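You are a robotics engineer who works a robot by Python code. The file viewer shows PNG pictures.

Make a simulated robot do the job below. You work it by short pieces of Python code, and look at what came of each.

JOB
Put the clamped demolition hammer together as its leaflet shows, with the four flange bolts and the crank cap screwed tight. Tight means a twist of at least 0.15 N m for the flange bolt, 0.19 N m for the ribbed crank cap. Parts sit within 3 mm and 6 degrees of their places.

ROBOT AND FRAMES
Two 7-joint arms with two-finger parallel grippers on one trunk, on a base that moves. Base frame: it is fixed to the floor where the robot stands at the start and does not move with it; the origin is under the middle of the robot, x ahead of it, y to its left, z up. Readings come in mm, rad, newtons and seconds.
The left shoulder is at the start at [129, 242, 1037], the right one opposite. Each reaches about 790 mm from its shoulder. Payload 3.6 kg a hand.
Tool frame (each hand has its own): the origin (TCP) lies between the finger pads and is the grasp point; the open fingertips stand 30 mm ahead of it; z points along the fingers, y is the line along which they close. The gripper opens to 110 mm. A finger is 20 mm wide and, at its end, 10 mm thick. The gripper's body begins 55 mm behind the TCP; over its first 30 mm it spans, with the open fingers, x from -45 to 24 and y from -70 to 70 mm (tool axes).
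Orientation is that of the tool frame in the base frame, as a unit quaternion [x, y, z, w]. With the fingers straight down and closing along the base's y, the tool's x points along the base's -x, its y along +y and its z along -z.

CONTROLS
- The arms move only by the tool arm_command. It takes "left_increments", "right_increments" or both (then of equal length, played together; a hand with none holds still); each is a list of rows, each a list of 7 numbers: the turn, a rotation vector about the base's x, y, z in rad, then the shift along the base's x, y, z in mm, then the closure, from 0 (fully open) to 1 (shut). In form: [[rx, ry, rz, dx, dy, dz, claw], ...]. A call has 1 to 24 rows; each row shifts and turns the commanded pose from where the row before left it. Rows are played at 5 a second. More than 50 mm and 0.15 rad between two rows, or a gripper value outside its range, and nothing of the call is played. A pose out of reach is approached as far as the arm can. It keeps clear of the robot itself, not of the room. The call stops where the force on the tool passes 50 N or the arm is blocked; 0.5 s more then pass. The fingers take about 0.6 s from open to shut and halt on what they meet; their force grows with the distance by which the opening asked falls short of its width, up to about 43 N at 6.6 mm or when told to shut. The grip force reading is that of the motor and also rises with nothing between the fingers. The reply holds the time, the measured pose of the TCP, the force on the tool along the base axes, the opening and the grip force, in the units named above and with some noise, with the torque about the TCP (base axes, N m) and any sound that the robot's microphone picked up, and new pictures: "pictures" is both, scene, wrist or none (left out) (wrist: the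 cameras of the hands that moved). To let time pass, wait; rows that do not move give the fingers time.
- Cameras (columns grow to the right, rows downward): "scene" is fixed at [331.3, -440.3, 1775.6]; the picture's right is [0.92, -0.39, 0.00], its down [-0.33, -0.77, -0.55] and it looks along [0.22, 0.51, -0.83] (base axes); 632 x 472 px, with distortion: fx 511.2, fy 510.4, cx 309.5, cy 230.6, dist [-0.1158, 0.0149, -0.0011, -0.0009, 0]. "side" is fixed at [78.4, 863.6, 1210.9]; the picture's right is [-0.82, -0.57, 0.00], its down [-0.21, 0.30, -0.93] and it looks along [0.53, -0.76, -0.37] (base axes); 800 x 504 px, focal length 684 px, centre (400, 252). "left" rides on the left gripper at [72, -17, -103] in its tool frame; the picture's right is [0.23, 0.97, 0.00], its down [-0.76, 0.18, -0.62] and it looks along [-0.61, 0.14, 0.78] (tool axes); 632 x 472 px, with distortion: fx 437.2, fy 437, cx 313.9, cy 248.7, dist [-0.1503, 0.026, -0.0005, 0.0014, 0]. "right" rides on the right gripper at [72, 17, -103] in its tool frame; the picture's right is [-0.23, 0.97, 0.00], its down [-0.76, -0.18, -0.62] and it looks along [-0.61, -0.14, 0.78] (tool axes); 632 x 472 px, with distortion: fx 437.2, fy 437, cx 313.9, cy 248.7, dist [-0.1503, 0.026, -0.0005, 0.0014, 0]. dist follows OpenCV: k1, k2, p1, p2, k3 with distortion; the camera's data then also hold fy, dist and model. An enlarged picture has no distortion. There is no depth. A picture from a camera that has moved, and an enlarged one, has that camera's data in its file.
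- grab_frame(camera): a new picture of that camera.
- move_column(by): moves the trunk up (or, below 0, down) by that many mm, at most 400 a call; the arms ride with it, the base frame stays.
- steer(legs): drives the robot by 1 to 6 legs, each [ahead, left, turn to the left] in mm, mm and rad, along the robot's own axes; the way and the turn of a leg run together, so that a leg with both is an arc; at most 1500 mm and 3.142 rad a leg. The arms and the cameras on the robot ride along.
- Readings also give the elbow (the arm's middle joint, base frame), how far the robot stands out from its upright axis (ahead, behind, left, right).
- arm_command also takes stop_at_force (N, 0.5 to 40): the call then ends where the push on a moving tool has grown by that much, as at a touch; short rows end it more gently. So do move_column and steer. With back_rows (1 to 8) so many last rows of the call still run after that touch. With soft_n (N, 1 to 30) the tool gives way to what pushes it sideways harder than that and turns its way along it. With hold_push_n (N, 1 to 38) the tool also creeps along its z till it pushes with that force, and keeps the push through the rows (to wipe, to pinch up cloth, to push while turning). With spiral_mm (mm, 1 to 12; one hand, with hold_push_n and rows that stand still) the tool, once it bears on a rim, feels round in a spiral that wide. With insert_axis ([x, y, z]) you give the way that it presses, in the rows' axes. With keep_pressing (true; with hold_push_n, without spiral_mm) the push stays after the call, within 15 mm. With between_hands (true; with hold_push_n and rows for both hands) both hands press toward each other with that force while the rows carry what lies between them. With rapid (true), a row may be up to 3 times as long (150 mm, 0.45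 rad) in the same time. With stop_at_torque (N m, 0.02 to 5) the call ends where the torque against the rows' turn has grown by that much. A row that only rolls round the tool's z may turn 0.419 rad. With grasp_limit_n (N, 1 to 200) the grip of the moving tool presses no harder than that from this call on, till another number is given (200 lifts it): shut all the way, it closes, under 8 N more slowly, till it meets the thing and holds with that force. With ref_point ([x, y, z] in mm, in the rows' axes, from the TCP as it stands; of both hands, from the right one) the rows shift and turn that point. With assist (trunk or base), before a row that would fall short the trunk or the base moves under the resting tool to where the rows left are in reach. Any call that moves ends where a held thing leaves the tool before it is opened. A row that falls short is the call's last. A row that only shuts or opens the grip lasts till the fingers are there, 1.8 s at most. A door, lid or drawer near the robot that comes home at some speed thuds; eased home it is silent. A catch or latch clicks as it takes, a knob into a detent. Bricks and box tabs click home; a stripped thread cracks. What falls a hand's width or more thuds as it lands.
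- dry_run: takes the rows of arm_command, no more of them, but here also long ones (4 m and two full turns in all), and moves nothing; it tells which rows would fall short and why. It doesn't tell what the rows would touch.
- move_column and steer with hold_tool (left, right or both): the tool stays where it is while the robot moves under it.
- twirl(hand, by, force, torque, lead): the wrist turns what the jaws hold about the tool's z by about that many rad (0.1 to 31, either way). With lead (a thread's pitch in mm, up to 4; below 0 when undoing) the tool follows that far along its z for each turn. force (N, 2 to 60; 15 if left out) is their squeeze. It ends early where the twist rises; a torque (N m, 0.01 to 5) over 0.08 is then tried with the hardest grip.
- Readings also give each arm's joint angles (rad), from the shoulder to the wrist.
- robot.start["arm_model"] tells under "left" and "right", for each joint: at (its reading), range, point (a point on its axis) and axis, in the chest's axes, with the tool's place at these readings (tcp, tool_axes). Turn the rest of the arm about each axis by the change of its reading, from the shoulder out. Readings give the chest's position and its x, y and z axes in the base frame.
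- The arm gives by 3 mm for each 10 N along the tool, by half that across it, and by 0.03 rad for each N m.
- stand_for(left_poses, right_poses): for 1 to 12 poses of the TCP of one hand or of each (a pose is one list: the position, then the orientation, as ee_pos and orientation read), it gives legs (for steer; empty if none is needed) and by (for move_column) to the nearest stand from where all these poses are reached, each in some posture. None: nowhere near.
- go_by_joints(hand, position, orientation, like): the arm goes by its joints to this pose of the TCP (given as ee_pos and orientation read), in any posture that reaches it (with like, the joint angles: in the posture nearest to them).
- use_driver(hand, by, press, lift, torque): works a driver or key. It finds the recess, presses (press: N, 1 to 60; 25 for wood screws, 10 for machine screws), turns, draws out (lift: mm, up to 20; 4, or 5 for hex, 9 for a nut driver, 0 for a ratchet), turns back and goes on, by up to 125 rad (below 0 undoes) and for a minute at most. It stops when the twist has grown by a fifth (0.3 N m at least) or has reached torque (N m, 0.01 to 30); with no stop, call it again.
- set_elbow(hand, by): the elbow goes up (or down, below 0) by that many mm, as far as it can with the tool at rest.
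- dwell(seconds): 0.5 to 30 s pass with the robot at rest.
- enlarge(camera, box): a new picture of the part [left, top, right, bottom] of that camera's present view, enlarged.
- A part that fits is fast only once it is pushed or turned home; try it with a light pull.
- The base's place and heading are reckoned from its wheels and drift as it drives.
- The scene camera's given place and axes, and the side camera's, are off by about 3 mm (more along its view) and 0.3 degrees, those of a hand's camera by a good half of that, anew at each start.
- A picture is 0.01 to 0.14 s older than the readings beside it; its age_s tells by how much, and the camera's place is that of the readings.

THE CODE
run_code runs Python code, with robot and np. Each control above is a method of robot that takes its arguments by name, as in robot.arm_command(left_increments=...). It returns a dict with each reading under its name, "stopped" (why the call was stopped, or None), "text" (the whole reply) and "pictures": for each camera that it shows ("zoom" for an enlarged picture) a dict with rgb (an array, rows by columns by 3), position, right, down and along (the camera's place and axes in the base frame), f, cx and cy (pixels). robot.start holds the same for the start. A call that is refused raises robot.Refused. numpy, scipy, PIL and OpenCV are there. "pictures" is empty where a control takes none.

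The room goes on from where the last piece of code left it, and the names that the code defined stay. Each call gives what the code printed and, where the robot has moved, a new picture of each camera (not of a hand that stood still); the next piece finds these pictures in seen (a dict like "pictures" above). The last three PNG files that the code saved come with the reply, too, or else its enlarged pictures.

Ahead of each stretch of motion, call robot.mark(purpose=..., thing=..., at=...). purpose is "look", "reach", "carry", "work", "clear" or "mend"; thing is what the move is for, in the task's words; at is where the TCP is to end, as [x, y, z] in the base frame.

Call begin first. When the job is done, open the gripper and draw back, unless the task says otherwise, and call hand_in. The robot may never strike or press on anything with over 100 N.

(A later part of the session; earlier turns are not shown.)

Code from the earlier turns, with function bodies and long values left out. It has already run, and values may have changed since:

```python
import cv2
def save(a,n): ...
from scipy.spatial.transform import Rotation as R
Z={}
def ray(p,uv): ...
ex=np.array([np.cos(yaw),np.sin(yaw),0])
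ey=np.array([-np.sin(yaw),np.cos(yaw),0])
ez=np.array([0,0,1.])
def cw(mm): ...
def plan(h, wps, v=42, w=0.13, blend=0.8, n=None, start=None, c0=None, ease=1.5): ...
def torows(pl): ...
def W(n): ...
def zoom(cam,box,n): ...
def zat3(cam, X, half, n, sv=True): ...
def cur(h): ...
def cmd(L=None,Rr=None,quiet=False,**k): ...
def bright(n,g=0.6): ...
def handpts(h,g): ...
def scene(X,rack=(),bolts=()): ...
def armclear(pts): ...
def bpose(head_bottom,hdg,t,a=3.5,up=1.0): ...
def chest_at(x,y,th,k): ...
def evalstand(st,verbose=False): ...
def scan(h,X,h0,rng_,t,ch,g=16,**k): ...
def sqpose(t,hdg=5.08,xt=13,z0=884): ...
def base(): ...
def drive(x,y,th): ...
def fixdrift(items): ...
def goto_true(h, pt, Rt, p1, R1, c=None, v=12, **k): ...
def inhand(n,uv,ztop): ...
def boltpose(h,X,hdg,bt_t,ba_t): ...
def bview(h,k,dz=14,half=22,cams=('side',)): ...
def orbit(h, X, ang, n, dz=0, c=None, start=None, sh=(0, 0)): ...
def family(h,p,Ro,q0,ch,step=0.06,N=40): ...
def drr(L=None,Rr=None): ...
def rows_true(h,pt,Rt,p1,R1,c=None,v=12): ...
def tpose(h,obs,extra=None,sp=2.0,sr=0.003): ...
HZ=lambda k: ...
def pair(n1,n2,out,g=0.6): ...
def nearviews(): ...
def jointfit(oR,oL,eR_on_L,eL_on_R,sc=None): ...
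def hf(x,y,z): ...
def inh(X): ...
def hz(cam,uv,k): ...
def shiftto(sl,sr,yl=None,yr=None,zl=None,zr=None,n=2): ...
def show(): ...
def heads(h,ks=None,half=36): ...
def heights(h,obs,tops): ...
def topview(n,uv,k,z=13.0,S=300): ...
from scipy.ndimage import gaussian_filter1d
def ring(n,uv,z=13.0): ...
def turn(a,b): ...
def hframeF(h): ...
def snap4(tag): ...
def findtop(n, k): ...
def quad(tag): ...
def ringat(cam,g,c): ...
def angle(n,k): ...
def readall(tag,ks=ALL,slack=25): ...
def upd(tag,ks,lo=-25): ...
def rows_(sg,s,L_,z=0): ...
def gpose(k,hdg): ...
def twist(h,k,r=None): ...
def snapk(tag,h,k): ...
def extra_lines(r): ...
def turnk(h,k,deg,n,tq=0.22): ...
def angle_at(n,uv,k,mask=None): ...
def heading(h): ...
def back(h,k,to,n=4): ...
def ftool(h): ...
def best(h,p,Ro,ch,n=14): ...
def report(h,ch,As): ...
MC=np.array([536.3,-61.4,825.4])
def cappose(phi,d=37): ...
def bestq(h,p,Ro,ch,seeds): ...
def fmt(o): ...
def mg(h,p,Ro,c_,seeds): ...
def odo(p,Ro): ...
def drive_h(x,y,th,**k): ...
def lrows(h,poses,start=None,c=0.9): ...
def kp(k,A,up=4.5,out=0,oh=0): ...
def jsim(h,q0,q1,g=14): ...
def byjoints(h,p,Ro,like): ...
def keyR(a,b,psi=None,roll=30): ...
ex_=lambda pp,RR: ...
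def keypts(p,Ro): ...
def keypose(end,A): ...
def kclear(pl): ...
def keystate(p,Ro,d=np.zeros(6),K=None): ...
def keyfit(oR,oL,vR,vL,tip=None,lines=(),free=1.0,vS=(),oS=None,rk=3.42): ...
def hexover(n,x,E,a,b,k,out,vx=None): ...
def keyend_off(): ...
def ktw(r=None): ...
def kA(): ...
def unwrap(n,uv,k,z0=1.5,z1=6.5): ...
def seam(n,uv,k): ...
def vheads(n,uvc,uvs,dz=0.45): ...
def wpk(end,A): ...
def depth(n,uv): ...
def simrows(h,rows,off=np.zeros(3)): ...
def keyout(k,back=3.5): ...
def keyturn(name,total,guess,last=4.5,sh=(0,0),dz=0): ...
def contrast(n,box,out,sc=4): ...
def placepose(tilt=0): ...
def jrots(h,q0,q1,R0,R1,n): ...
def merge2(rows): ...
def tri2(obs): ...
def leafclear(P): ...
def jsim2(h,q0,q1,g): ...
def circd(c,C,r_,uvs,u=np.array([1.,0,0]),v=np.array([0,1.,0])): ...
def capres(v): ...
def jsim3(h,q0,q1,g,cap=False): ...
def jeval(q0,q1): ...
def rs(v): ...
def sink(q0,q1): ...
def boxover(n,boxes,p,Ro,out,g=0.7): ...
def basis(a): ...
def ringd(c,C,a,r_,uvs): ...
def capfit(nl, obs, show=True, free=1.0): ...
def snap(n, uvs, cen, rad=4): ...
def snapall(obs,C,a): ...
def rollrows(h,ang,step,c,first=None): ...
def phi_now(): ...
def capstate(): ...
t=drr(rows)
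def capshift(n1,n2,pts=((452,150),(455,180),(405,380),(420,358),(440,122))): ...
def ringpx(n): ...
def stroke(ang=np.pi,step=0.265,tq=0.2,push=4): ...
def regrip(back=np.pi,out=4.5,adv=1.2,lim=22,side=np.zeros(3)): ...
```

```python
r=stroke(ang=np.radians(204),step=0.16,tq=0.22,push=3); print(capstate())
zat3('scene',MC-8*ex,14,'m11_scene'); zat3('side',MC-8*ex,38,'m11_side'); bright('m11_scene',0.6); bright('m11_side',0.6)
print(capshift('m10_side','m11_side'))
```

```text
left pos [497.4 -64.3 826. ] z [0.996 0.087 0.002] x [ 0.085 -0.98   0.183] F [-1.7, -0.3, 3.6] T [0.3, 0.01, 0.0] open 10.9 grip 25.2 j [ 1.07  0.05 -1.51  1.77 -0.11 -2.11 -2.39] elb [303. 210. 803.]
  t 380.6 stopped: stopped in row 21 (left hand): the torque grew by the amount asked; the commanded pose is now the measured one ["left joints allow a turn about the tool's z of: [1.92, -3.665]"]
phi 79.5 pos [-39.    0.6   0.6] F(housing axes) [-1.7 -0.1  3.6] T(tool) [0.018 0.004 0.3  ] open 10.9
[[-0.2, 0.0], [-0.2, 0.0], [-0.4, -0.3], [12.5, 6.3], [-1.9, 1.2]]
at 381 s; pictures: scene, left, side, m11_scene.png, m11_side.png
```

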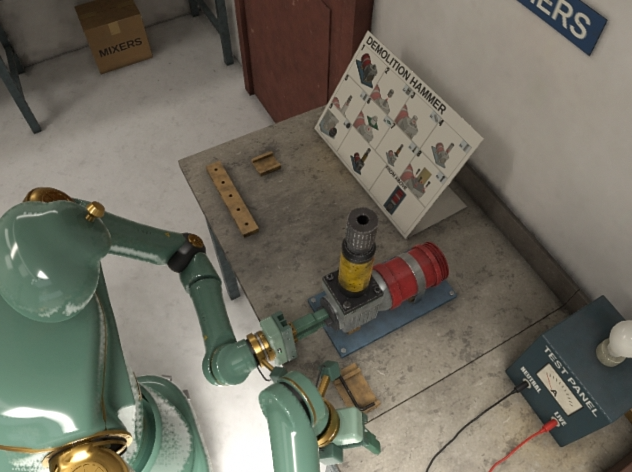

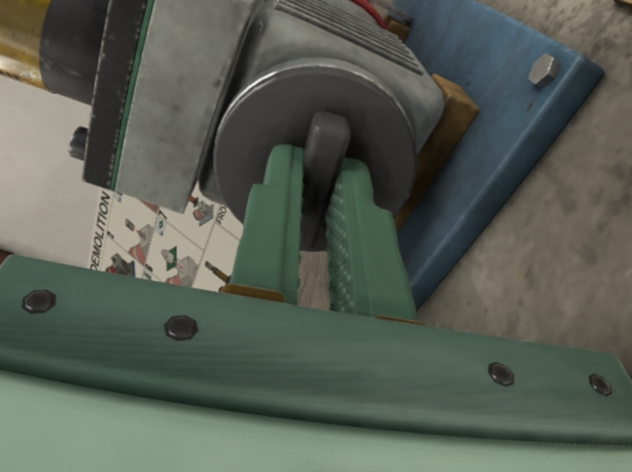

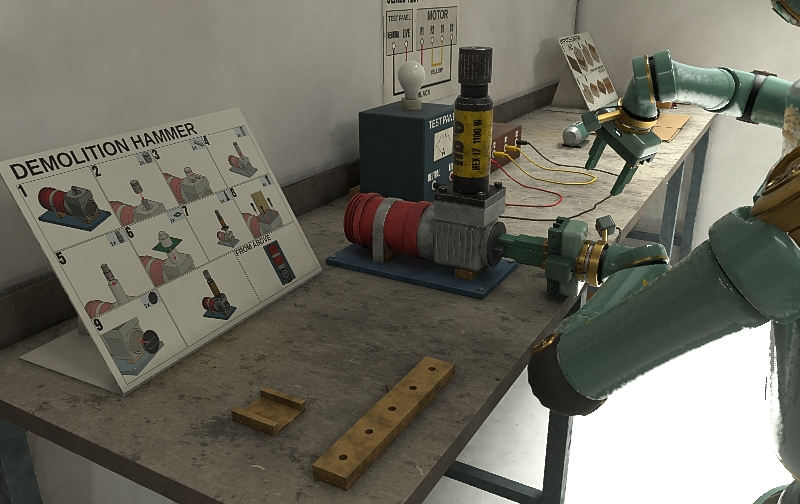

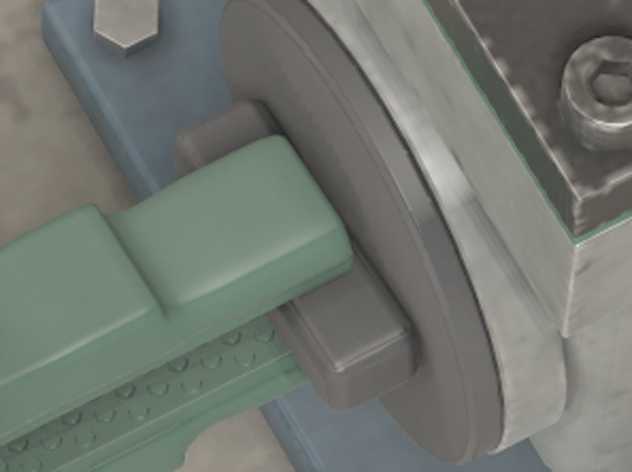

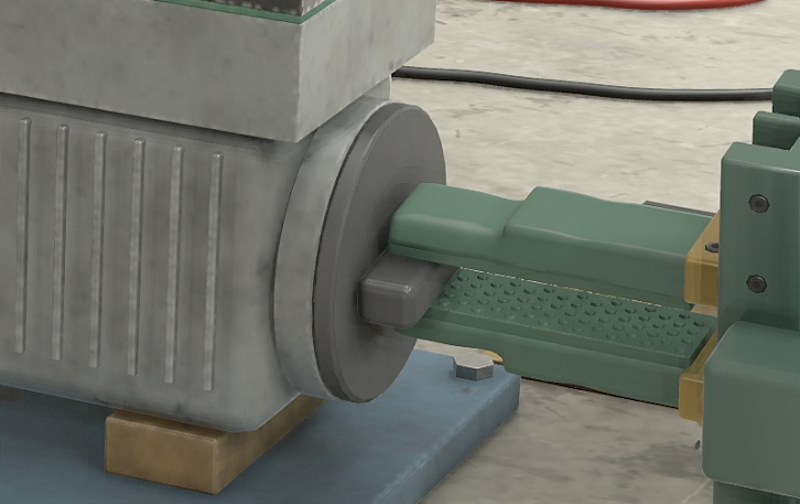

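```python
r=cmd(L=rollrows('left',0.10,0.025,1.0)); print(capstate())
zat3('side',MC-8*ex,38,'m12_side'); bright('m12_side',0.6)
```

```text
left pos [497.4 -64.2 826.1] z [0.996 0.087 0.003] x [ 0.087 -0.991  0.106] F [1.9, -0.9, 2.1] T [-0.35, -0.04, -0.02] open 10.9 grip 25.1 j [ 1.08  0.05 -1.52  1.77 -0.09 -2.13 -2.45] elb [308. 208. 806.]
  t 381.7 stopped: None ["left joints allow a turn about the tool's z of: [1.92, -3.84]"]
phi 83.9 pos [-39.    0.7   0.7] F(housing axes) [ 1.8 -1.1  2.1] T(tool) [ 0.004  0.02  -0.352] open 10.9
at 382 s; pictures: scene, left, side, m12_side.png
```

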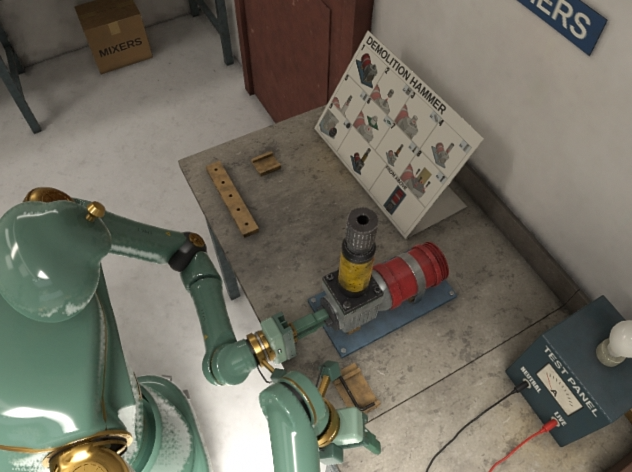

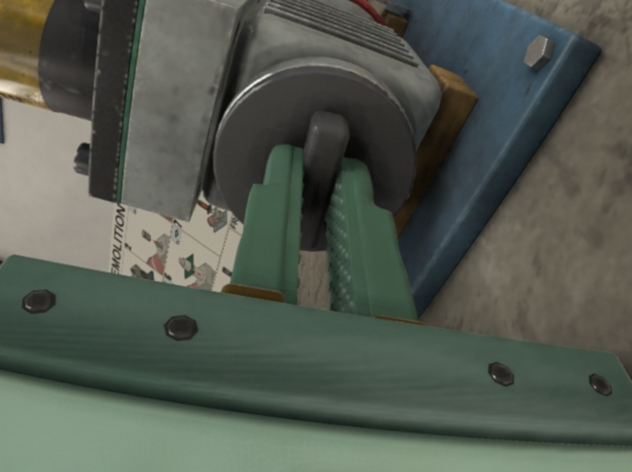

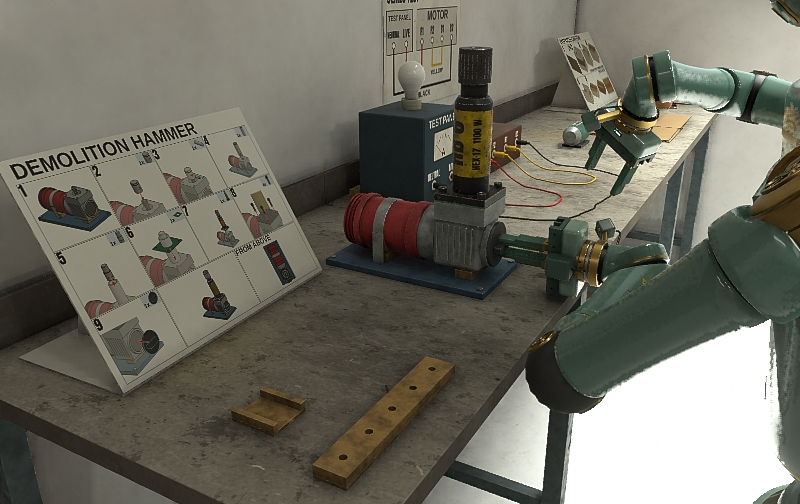

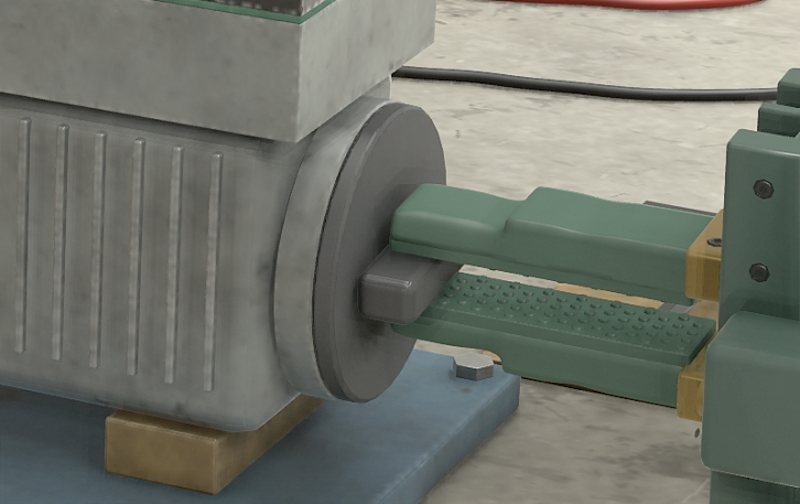

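```python
p,Ro=cur('left'); c1=cw(40)
Re=R.from_rotvec([0,0,np.radians(-25)])*R.from_rotvec(np.radians(15)*ey)*R.from_rotvec(-np.radians(45)*ex)*Ro
pE=np.array([420,20,930.])
pl=plan('left',[(p-28*ex+[0,0,2],Ro,c1,0.45),(p-55*ex+[0,10,25],Ro,cw(50),0.8),(pE,Re,0.0)],c0=c1,v=34,w=0.12)
rows=[[0,0,0,0,0,0,c1]]+torows(pl)
F_,B_=handpts('left',60); PH=np.vstack([F_,B_]); print([round(min(scene(pl[0][i]+pl[1][i].apply(PH)).values())) for i in range(len(pl[0]))], [round(110*(1-c_)) for c_ in pl[2]])
t=drr(rows); print(len(rows),t); assert 'every row' in t
robot.mark(purpose='clear',thing='crank cap',at=[float(v) for v in pE])
r=cmd(L=rows)
zat3('scene',np.array([575,-57,900.]),48,'f1_scene'); zat3('side',np.array([570,-57,870.]),62,'f1_side'); zat3('side',MC-8*ex,38,'f2_side')
bright('f1_scene',0.65); bright('f1_side',0.65); bright('f2_side',0.6)
```

```text
[6, 6, 8, 16, 34, 50, 63, 66, 70, 75, 83, 91, 95] [40, 40, 40, 43, 50, 59, 67, 75, 84, 92, 100, 108, 110]
13 left hand would fall short: row 8, 9, 10, 11, 12, 13 (row 8: the arm would meet the robot's body; short by 15.0 mm and 0.122 rad; the last pose is in reach with the trunk moved by 50.0 mm; with assist the robot looks for a place from which the rows are in reach)
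Traceback (most recent call last):
  File "code289", line 7, in <module>
    t=drr(rows); print(len(rows),t); assert 'every row' in t
                                            ^^^^^^^^^^^^^^^^
AssertionError
at 382 s; pictures: scene, side
```

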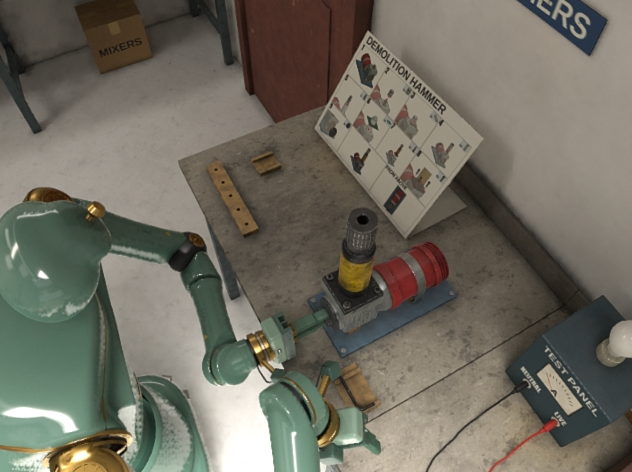

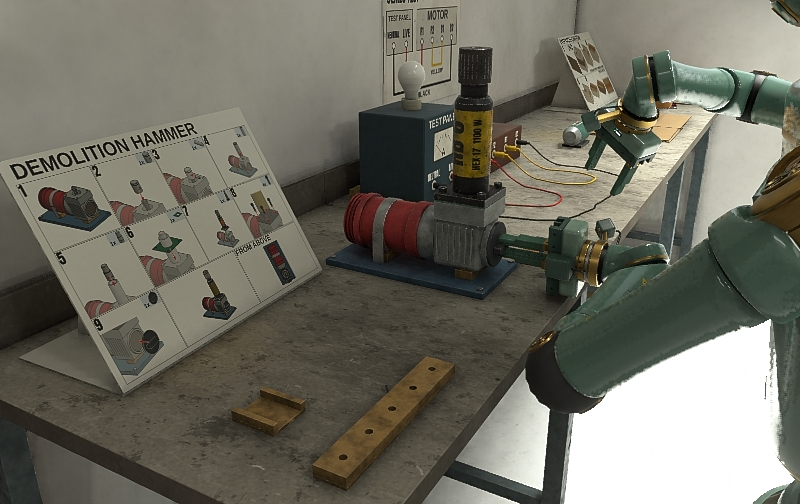

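```python
ok=None
for pE,yaw in (([430,70,865.],-30),([435,40,860.],-20),([440,20,850.],-10),([420,-40,845.],0)):
    pE=np.array(pE); Re=R.from_rotvec([0,0,np.radians(yaw)])*R.from_rotvec(-np.radians(35)*ex)*Ro
    pl=plan('left',[(p-28*ex+[0,0,2],Ro,c1,0.45),(p-52*ex+[0,12,14],Ro,cw(50),0.8),(pE,Re,0.0)],c0=c1,v=34,w=0.12)
    rows=[[0,0,0,0,0,0,c1]]+torows(pl)
    cl=[]
    for i in range(len(pl[0])):
        F_,B_=handpts('left',110*(1-pl[2][i])); cl.append(round(min(scene(pl[0][i]+pl[1][i].apply(np.vstack([F_,B_]))).values())))
    t=drr(rows); print(pE,cl,t[:150])
    if 'every row' in t and min(cl)>=5: ok=(pE,rows); break
if ok:
    robot.mark(purpose='clear',thing='crank cap',at=[float(v) for v in ok[0]])
    r=cmd(L=ok[1])
    zat3('scene',np.array([575,-57,900.]),48,'f1_scene'); zat3('side',np.array([570,-57,870.]),62,'f1_side'); zat3('scene',MC-8*ex,18,'f2_scene')
    bright('f1_scene',0.65); bright('f1_side',0.65); bright('f2_scene',0.6)
```

```text
[430.  70. 865.] [6, 6, 7, 13, 25, 29, 33, 37, 39, 41, 44, 45] every row is in reach
left pos [430.   69.1 865.1] z [ 0.905 -0.425 -0.005] x [-0.322 -0.694  0.644] F [-0.4, -0.7, 0.8] T [-0.04, 0.0, -0.02] open 108.0 grip 0.1 j [ 1.21  0.86 -1.66  2.49 -0.34 -1.44 -2.02] elb [258. 440. 888.]
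  t 384.8 stopped: None ["left joints allow a turn about the tool's z of: [1.92, -5.76]"]
at 385 s; pictures: scene, left, side, f1_scene.png, f1_side.png, f2_scene.png
```

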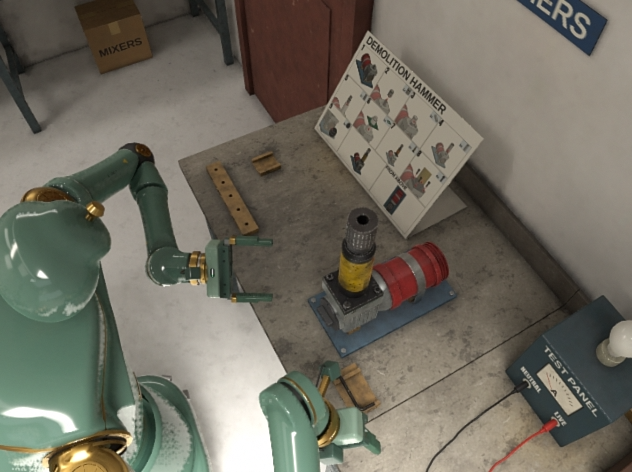

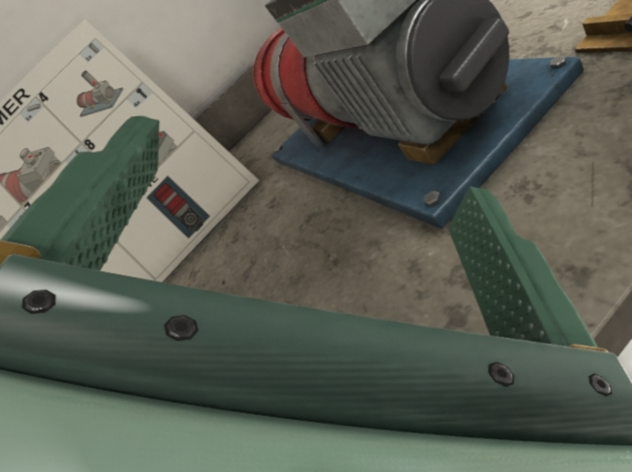

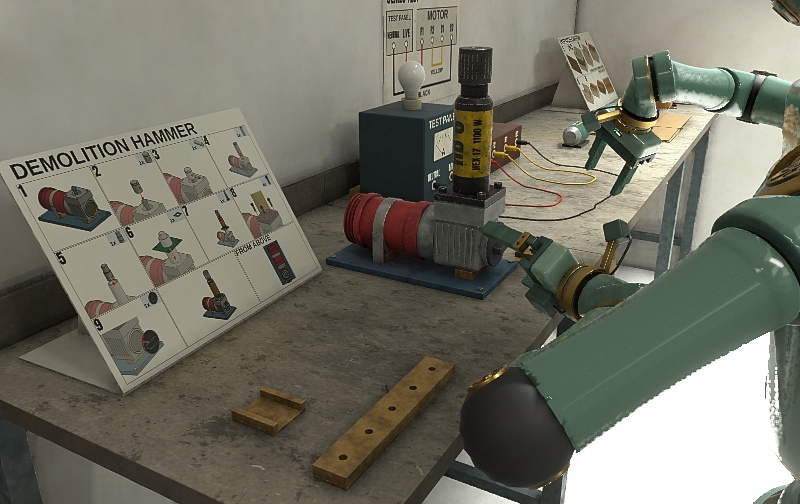

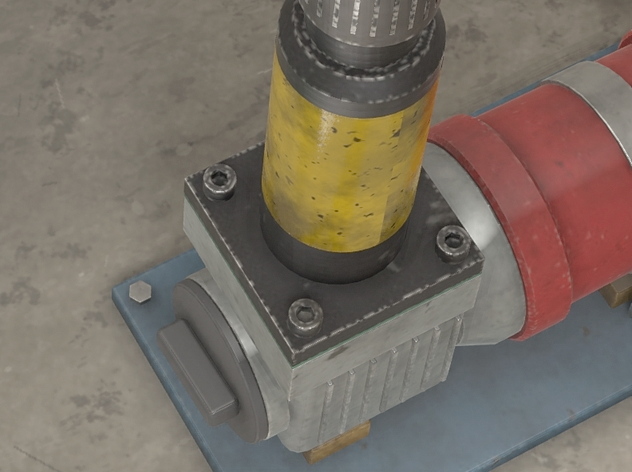

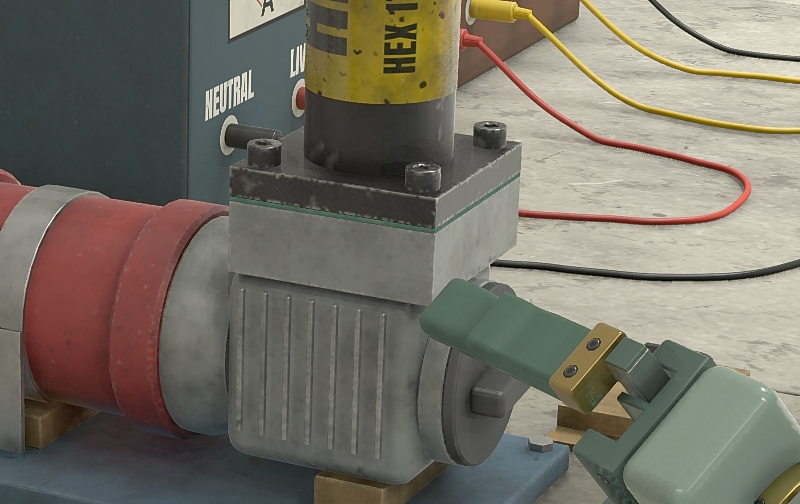

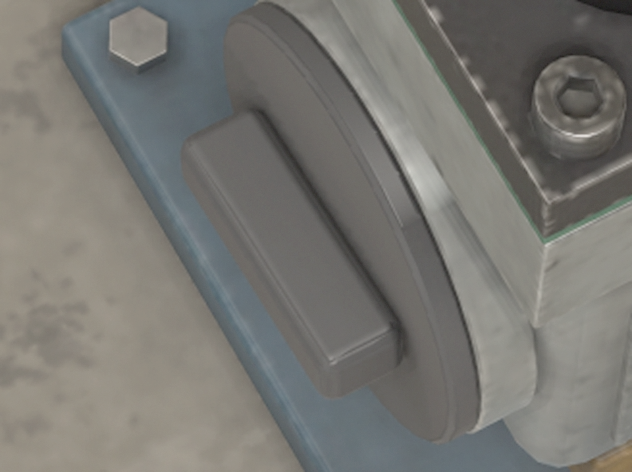

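```python
c=W('f2_scene')
def onplane(c,uv,P,n):
    o,d=ray(c,uv); return o+d*((P-o)@n)/(d@n)
Pr=MC-19.4*ex
a_=onplane(c,(190,158),Pr,ex); b_=onplane(c,(325,365),Pr,ex); d=b_-a_; print('rib angle from up',np.degrees(np.arctan2(-d@ey,d@ez)),np.linalg.norm(d))
A_=robot.start['pictures']['scene']['rgb']; B2=seen['scene']['rgb']
save(np.hstack([A_,B2]),'cmp_scene.png')
A_=robot.start['pictures']['side']['rgb']; B2=seen['side']['rgb']
save(np.vstack([A_,B2]),'cmp_side.png')
zoom('side',[0,100,330,400],'leaf_side')
```

```text
rib angle from up 80.63393914069371 42.95522491820491
at 385 s; pictures: cmp_scene.png, cmp_side.png, leaf_side.png
```

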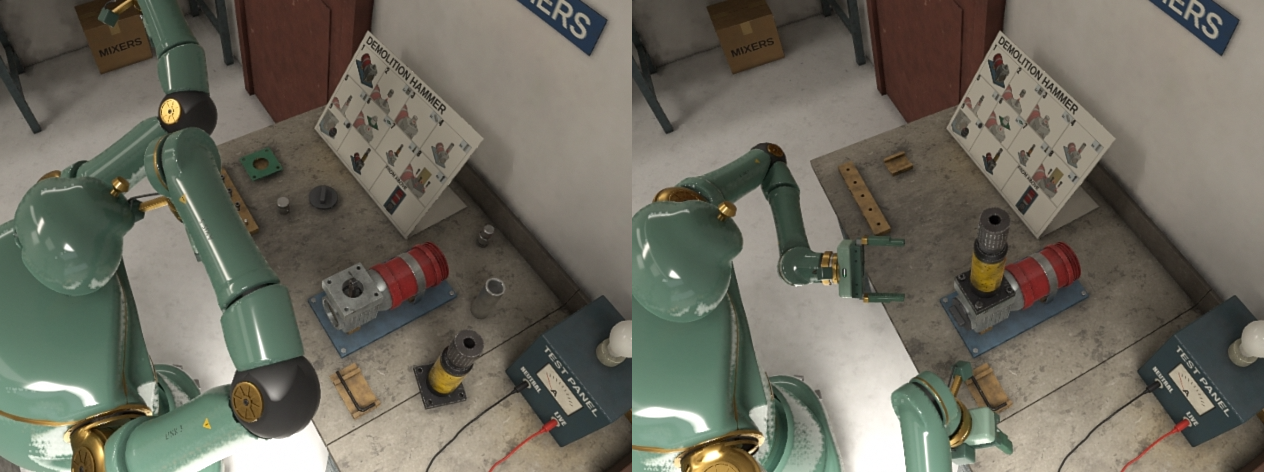

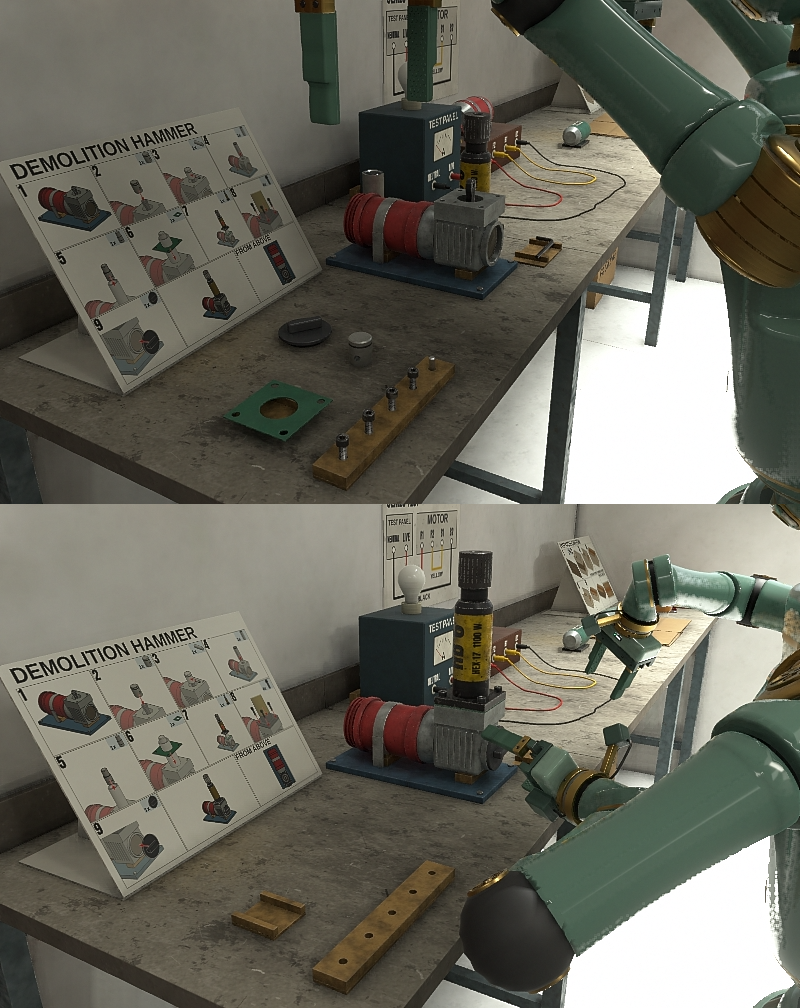

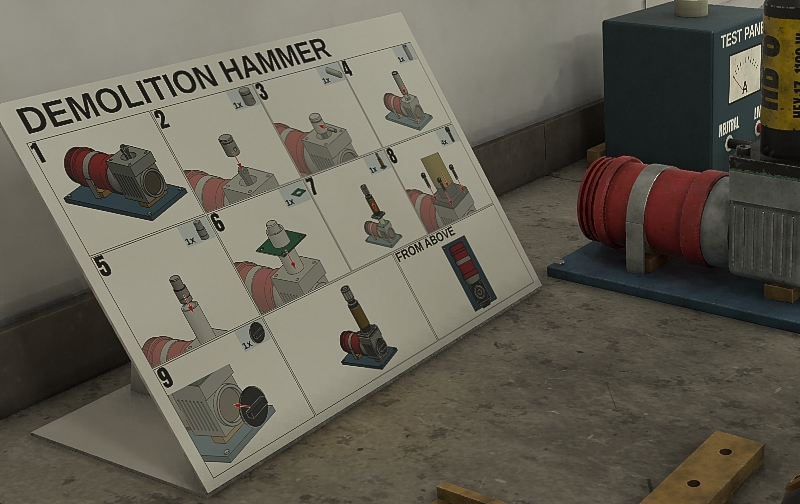

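```python
zat3('side',MC-8*ex,38,'f3_side',sv=False)
ims=[np.clip(255*(Z[n]['rgb'][230:350,330:470]/255.)**0.55,0,255).astype(np.uint8) for n in('m11_side','m12_side','f3_side')]
save(cv2.resize(np.hstack(ims),None,fx=3,fy=3,interpolation=cv2.INTER_CUBIC),'ribcmp.png')
for n in('m11_side','m12_side','f3_side'):
    g=Z[n]['rgb'][262:335,372:398].astype(float).mean((1,2)); d=gaussian_filter1d(g,1.2,order=1); print(n,'top highlight row',262+np.argmax(g[:40]),'lower edge row',262+40+np.argmin(d[40:]))
```

```text
m11_side top highlight row 284 lower edge row 323
m12_side top highlight row 279 lower edge row 317
f3_side top highlight row 279 lower edge row 316
at 385 s; pictures: ribcmp.png
```

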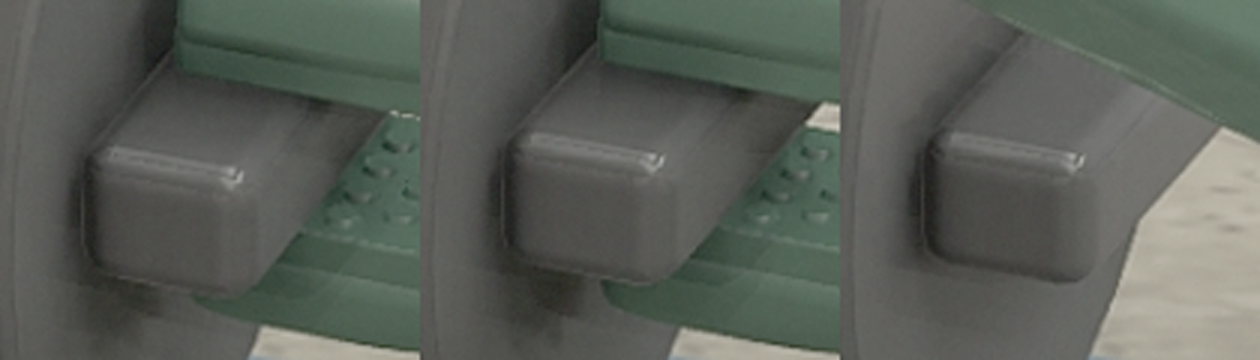

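Request:
hand_in()

```text
Handed in.
```

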